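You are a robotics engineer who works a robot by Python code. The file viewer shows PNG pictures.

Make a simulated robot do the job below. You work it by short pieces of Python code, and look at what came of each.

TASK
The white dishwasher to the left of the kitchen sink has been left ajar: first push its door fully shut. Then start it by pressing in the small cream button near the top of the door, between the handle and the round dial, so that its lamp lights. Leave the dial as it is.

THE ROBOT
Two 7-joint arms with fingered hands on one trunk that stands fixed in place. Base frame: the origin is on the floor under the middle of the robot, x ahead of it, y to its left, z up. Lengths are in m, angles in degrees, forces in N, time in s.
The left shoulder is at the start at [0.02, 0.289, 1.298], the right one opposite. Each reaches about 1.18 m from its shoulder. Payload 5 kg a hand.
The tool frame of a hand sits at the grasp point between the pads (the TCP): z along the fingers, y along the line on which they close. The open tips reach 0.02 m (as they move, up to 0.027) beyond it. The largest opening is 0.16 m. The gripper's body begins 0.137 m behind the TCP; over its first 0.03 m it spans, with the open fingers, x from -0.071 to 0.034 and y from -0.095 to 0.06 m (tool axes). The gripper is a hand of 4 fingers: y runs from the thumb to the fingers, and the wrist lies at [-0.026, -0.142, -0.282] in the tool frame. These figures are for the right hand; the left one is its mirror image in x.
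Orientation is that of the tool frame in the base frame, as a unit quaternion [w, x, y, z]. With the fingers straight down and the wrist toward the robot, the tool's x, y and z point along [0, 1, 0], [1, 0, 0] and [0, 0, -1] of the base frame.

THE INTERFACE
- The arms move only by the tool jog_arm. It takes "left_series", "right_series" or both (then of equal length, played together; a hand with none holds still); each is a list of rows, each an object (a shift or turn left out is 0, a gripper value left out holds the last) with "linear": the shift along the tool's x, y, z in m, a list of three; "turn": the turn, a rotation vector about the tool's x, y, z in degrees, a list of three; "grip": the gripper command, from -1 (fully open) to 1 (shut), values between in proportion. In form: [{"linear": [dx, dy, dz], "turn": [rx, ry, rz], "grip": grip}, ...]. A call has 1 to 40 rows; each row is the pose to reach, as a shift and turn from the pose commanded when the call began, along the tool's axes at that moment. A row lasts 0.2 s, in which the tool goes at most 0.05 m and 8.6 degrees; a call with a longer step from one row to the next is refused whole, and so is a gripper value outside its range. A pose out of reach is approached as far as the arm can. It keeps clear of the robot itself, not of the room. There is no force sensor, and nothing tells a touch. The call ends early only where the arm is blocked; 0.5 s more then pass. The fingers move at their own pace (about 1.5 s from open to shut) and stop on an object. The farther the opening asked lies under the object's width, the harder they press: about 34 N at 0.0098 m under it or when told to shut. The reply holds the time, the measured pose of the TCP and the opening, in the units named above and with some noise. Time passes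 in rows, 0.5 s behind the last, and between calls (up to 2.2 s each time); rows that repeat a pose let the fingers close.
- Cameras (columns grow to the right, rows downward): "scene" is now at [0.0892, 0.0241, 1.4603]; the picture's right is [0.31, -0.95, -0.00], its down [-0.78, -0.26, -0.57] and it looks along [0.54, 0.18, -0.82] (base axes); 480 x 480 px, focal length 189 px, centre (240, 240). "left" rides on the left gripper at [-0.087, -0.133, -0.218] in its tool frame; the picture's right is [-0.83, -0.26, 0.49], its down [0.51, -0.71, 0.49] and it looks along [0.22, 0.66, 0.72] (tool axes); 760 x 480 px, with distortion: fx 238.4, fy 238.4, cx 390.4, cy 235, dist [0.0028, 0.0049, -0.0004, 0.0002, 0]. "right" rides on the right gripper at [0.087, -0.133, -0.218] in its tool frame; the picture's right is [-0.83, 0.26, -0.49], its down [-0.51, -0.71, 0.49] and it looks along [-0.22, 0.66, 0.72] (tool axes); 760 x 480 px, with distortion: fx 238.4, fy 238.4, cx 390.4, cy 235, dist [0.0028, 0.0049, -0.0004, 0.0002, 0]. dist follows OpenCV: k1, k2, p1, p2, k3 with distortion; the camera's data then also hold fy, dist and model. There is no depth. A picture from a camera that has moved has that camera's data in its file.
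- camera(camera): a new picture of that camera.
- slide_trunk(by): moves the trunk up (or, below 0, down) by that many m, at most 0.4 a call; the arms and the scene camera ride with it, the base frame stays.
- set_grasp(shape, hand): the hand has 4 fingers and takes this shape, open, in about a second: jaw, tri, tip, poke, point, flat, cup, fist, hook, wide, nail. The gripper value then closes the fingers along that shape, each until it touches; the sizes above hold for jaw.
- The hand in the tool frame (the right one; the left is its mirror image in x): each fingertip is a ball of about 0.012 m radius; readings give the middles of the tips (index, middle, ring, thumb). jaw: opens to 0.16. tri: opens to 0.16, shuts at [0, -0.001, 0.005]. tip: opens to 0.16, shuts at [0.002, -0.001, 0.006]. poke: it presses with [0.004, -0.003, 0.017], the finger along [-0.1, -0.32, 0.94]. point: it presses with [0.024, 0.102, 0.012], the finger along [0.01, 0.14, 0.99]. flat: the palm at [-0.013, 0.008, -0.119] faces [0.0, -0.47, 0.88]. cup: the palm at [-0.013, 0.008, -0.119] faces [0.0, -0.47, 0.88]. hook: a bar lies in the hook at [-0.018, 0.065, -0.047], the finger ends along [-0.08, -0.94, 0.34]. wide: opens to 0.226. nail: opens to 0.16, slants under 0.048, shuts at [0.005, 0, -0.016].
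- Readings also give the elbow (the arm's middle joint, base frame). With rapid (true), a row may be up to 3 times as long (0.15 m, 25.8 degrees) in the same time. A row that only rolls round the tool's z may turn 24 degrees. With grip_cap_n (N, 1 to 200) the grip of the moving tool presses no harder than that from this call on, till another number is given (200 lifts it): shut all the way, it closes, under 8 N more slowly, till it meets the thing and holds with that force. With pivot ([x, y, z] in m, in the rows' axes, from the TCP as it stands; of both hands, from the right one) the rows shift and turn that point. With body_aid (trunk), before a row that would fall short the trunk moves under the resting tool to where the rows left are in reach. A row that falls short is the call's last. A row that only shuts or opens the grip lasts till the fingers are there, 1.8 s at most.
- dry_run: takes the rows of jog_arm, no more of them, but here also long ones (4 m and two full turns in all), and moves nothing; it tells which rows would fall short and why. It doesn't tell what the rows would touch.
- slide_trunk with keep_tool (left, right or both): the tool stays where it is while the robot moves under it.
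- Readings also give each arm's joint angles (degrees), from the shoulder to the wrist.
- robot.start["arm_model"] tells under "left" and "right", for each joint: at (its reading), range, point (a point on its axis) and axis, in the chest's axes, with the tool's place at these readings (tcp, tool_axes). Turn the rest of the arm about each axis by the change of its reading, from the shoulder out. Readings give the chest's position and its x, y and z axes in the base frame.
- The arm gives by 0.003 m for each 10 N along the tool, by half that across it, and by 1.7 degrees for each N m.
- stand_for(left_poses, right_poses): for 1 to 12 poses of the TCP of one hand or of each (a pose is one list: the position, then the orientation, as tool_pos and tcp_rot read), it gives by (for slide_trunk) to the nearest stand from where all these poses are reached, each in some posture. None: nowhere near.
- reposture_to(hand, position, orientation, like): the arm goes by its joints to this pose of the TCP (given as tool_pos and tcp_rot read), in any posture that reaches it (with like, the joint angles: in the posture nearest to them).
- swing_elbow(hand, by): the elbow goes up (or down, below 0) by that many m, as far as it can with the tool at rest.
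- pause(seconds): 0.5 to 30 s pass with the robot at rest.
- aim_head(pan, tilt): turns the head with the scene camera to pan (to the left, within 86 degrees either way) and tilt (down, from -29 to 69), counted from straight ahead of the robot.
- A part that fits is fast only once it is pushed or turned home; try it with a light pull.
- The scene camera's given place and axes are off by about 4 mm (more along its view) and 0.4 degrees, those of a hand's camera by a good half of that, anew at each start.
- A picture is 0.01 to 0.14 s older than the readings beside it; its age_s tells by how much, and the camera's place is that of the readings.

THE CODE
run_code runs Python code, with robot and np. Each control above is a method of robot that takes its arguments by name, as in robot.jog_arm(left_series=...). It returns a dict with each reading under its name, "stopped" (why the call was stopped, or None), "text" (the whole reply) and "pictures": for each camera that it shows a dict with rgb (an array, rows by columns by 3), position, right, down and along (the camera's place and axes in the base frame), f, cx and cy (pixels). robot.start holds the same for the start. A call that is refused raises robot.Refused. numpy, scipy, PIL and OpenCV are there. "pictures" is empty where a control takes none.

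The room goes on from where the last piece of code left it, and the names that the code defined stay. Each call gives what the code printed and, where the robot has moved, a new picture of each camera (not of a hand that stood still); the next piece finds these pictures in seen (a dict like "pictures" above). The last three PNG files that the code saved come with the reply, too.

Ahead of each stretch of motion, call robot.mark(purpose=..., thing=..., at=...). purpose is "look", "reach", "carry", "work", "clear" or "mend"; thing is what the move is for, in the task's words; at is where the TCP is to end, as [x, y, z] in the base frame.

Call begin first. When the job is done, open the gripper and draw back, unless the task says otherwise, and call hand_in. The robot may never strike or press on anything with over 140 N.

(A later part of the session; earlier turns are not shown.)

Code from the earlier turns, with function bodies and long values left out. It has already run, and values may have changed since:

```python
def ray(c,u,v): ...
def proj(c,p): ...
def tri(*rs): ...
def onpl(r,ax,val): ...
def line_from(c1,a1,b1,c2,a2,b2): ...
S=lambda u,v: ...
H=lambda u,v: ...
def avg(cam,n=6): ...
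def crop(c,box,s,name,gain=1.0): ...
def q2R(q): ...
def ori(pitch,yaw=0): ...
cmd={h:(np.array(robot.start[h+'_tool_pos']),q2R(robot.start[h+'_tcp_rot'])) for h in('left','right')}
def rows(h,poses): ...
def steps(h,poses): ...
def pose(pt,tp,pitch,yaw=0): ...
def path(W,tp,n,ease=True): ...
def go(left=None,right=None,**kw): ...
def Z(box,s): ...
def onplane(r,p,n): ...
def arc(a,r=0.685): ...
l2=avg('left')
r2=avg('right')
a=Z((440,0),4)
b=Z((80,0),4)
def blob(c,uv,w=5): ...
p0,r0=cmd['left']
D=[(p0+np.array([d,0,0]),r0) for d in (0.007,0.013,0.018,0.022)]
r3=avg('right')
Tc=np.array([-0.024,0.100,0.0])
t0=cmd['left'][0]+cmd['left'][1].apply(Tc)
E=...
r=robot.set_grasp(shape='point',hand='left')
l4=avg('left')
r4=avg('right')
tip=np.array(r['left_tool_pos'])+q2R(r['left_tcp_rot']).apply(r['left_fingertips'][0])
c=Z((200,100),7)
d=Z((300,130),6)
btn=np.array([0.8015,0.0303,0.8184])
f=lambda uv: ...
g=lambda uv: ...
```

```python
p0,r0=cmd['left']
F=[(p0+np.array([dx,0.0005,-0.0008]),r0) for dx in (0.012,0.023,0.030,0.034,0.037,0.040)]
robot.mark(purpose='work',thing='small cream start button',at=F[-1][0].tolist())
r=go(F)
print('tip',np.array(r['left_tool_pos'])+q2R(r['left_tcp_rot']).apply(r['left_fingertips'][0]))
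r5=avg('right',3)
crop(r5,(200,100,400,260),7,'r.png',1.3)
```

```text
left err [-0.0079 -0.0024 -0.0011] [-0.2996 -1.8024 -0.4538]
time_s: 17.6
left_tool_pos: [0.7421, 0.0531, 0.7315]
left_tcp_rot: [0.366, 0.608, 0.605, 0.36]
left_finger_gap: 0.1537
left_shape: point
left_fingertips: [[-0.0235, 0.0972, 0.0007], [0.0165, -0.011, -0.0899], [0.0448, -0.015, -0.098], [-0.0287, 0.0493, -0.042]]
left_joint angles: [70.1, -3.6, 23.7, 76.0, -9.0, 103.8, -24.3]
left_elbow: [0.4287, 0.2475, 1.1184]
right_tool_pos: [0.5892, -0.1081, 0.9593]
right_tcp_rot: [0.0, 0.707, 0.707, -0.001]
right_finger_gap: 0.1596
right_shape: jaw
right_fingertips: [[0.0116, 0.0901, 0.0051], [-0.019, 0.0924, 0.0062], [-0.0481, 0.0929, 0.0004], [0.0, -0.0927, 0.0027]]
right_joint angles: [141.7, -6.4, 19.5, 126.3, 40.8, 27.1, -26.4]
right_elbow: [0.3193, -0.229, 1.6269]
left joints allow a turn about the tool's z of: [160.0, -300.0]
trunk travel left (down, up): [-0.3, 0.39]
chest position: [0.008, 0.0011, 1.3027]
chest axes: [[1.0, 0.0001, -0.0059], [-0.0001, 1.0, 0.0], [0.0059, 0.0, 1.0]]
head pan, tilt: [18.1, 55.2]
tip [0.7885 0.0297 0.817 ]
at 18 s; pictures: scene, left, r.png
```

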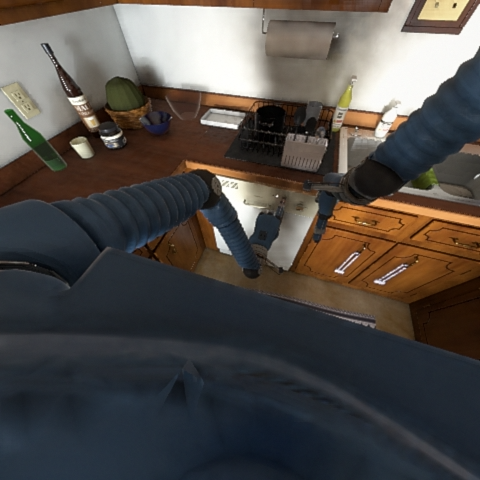

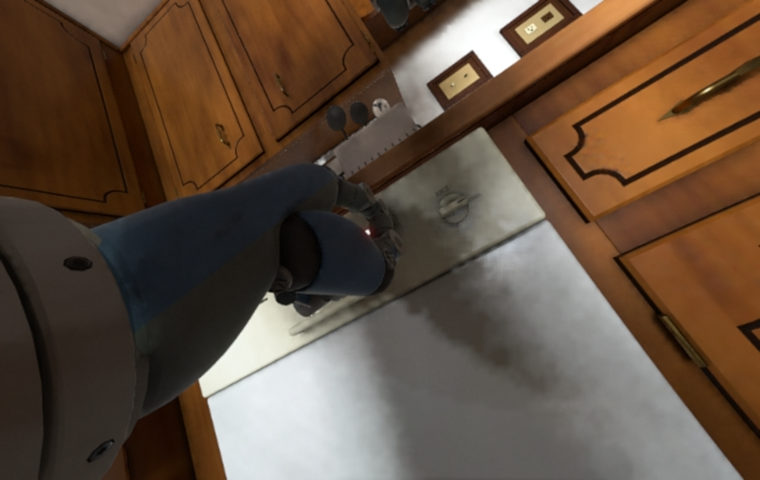

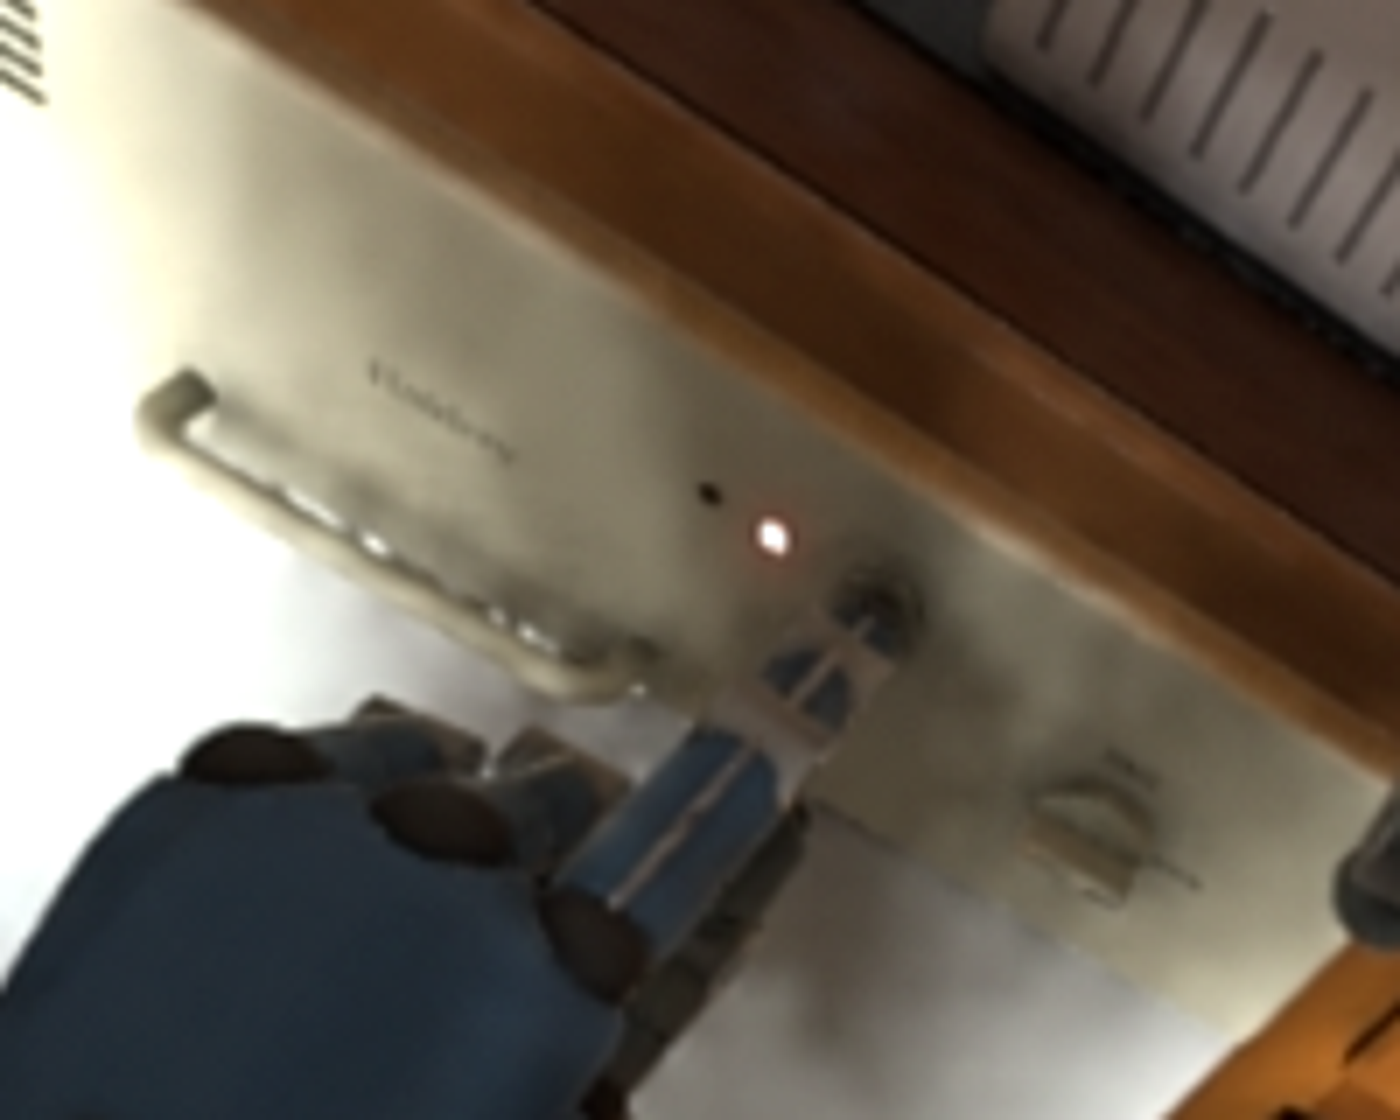

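```python
t0=cmd['left'][0]+cmd['left'][1].apply(Tc); print(t0)
G=path([[*t0,30,0],[0.76,0.032,0.819,30.5,0],[0.70,0.06,0.825,36,0],[0.655,0.12,0.835,44,0]],Tc,8)
print(steps('left',G)); dr=robot.dry_run(left_series=rows('left',G))['text']; print(dr)
assert 'every row' in dr
robot.mark(purpose='clear',thing='small cream start button',at=G[-1][0].tolist())
r=go(G)
r6=avg('right');l6=avg('left')
print(blob(r6,b(887,684),4))
crop(r6,(200,100,400,260),7,'r.png',1.3)
crop(l6,(340,130,540,290),7,'l.png',1.3)
```

```text
[0.8    0.0315 0.8192]
[0.0334 2.7576]
every row is in reach
left fingertips at the last pose, as now bent (base frame): [[0.652, 0.12, 0.832], [0.512, 0.16, 0.817], [0.503, 0.188, 0.82], [0.588, 0.114, 0.827]]
left err [-0.0009 -0.004  -0.0019] [ 0.0633 -0.0994 -0.1491]
time_s: 19.8
left_tool_pos: [0.5846, 0.14, 0.7612]
left_tcp_rot: [0.277, 0.652, 0.65, 0.277]
left_finger_gap: 0.0
left_shape: point
left_fingertips: [[-0.0235, 0.1009, 0.0003], [0.0165, -0.011, -0.0899], [0.0448, -0.015, -0.098], [-0.0287, 0.0493, -0.042]]
left_joint angles: [80.4, 6.1, 21.5, 113.8, -7.7, 114.2, -24.5]
left_elbow: [0.4549, 0.3225, 1.1925]
right_tool_pos: [0.5895, -0.1078, 0.9592]
right_tcp_rot: [0.0, 0.707, 0.707, -0.001]
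right_finger_gap: 0.1596
right_shape: jaw
right_fingertips: [[0.0116, 0.0901, 0.0051], [-0.019, 0.0924, 0.0062], [-0.0481, 0.0929, 0.0004], [0.0, -0.0927, 0.0027]]
right_joint angles: [141.9, -6.4, 19.6, 126.4, 40.8, 27.1, -26.4]
right_elbow: [0.3179, -0.2283, 1.6273]
left joints allow a turn about the tool's z of: [170.0, -140.0]
trunk travel left (down, up): [-0.3, 0.39]
chest position: [0.0079, 0.0005, 1.3018]
chest axes: [[1.0, -0.0001, -0.0064], [0.0001, 1.0, -0.0003], [0.0064, 0.0003, 1.0]]
head pan, tilt: [18.1, 55.2]
[300.9725 170.3044]
at 20 s; pictures: scene, left, r.png, l.png
```

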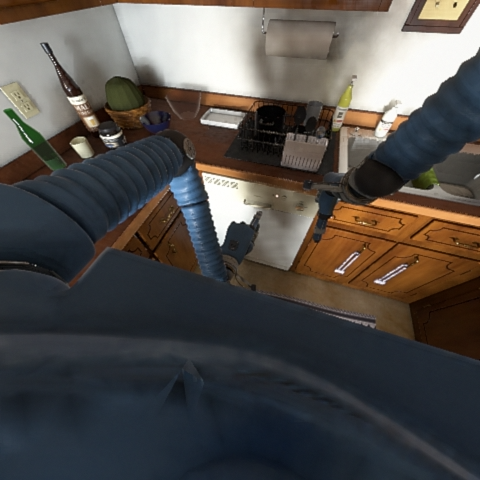

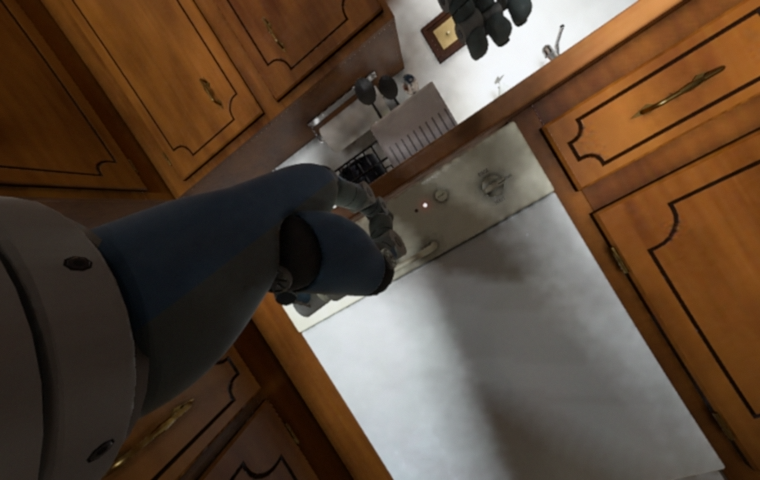

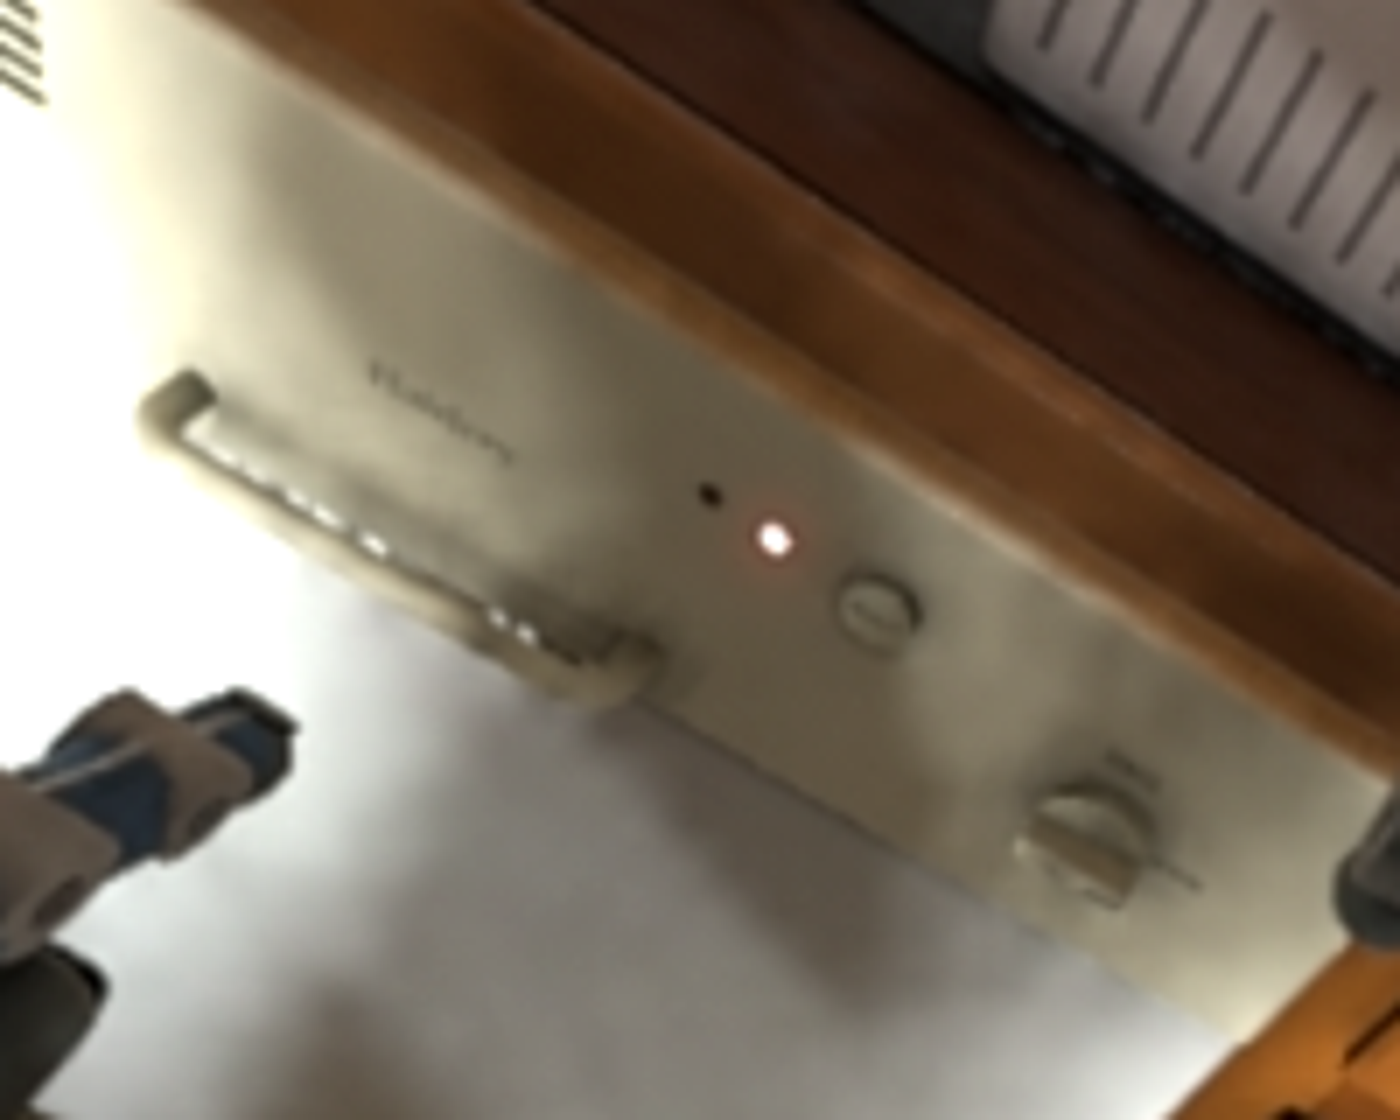

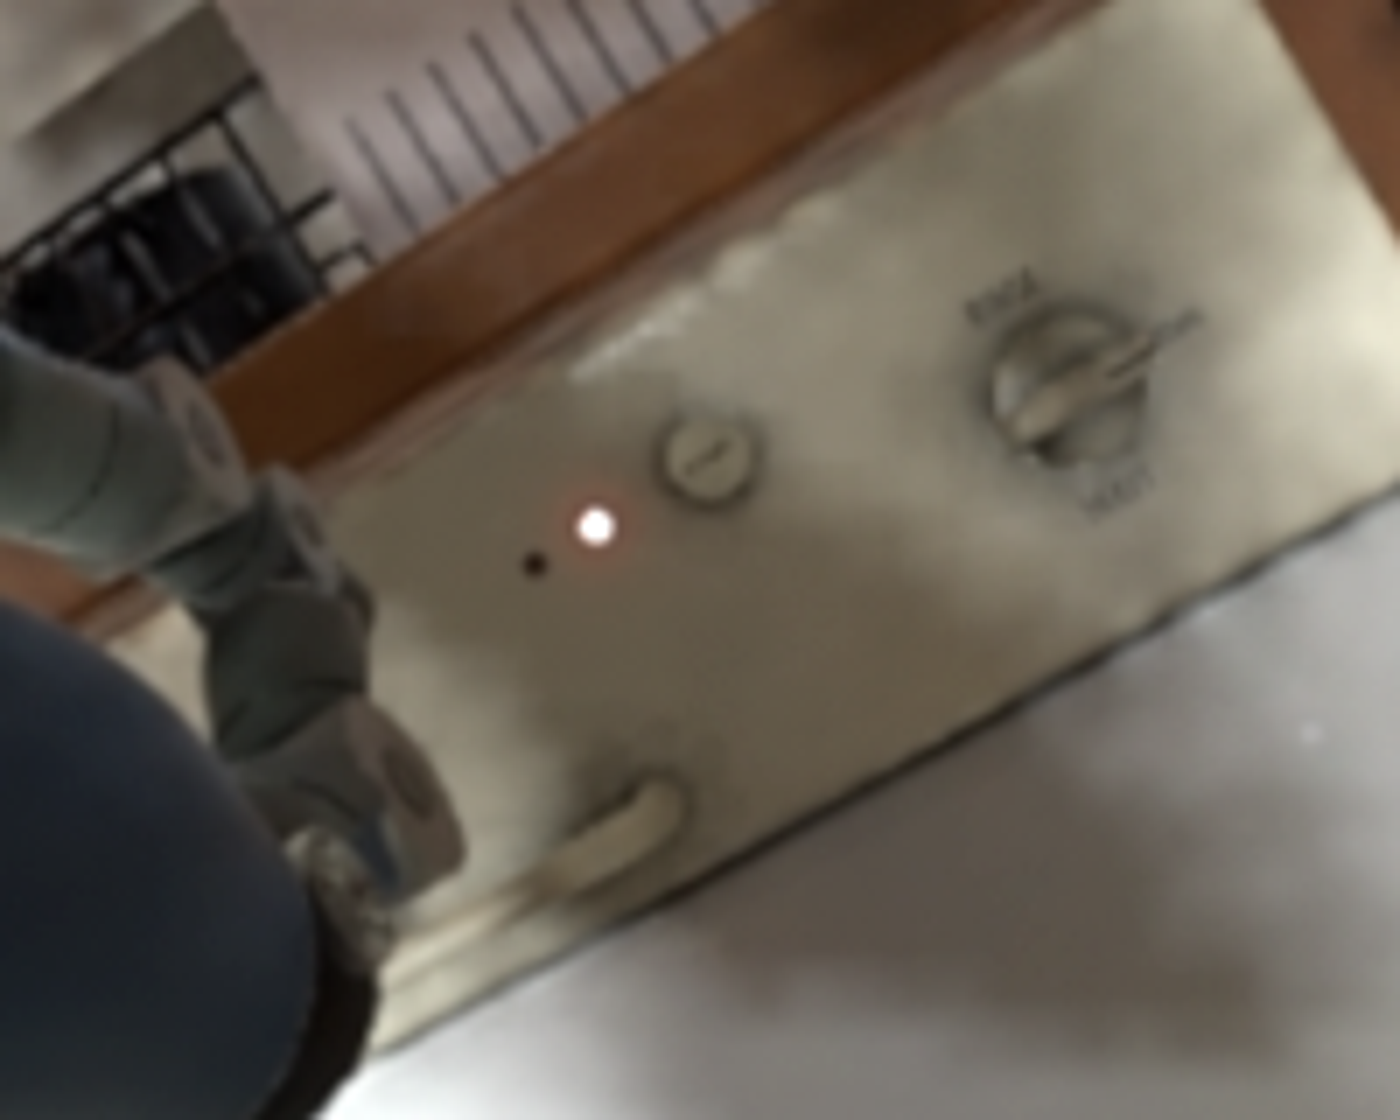

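```python
robot.mark(purpose='clear',thing='dishwasher',at=cmd['left'][0].tolist())
r=robot.set_grasp(shape='jaw',hand='left'); print(r['left_finger_gap'],r['left_tool_pos'],r['stopped'])
r7=avg('right',3); crop(r7,(80,0,440,330),3,'r.png',1.2)
```

```text
0.1471 [0.5845, 0.1403, 0.7617] None
at 21 s; pictures: scene, left, r.png
```

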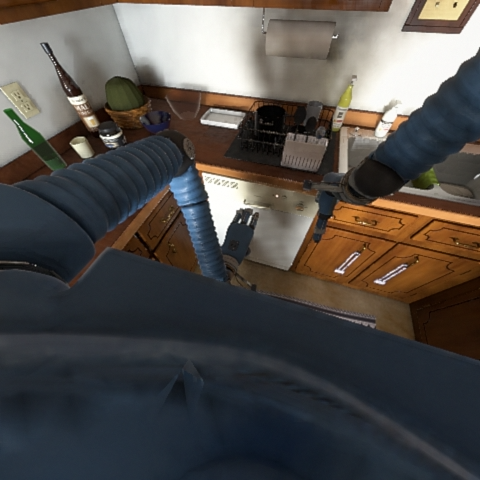

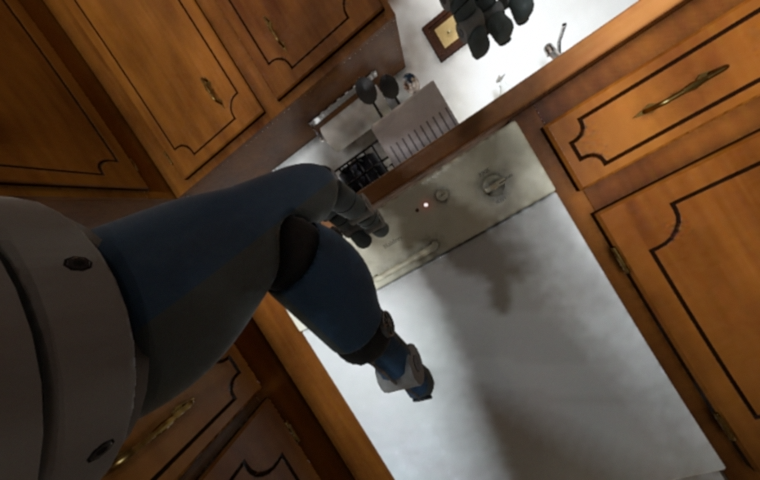

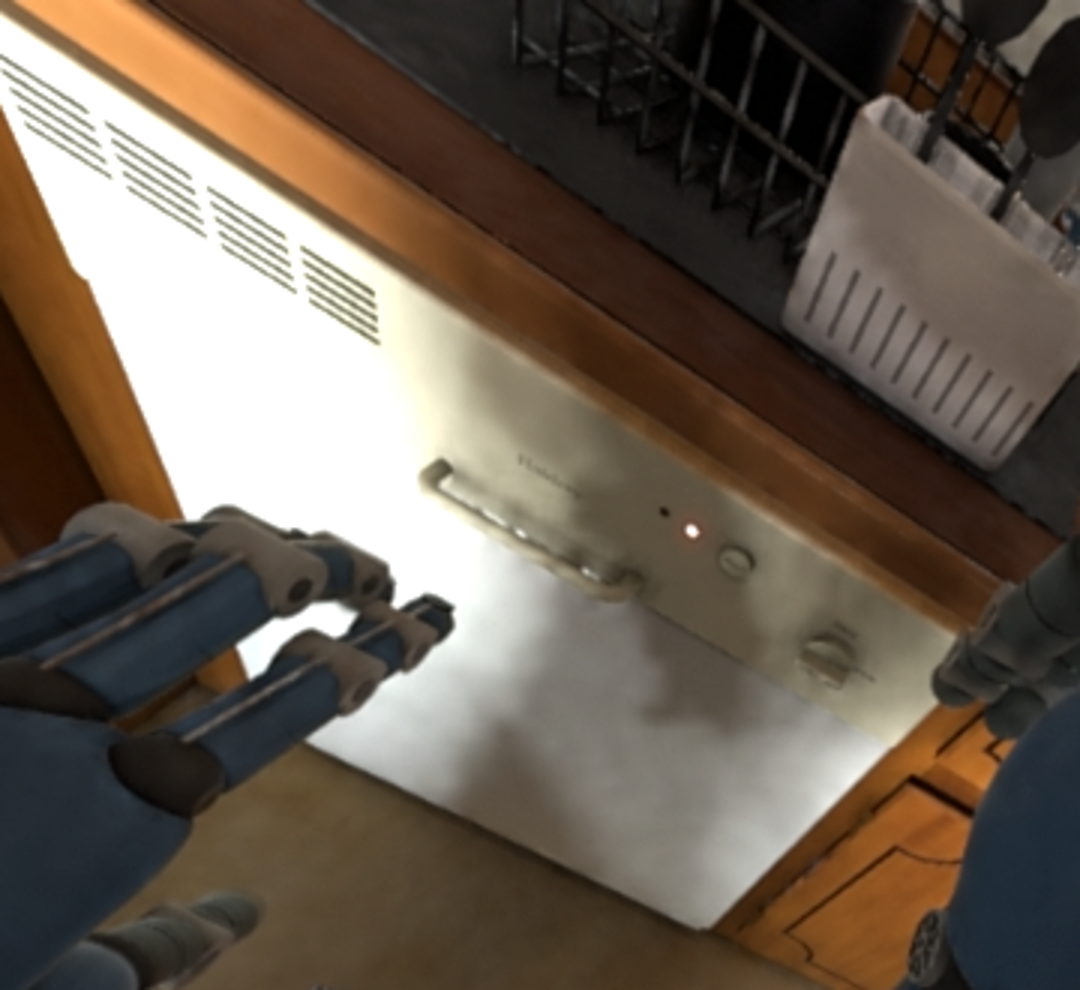

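Request:
hand_in()

```text
Handed in.
```

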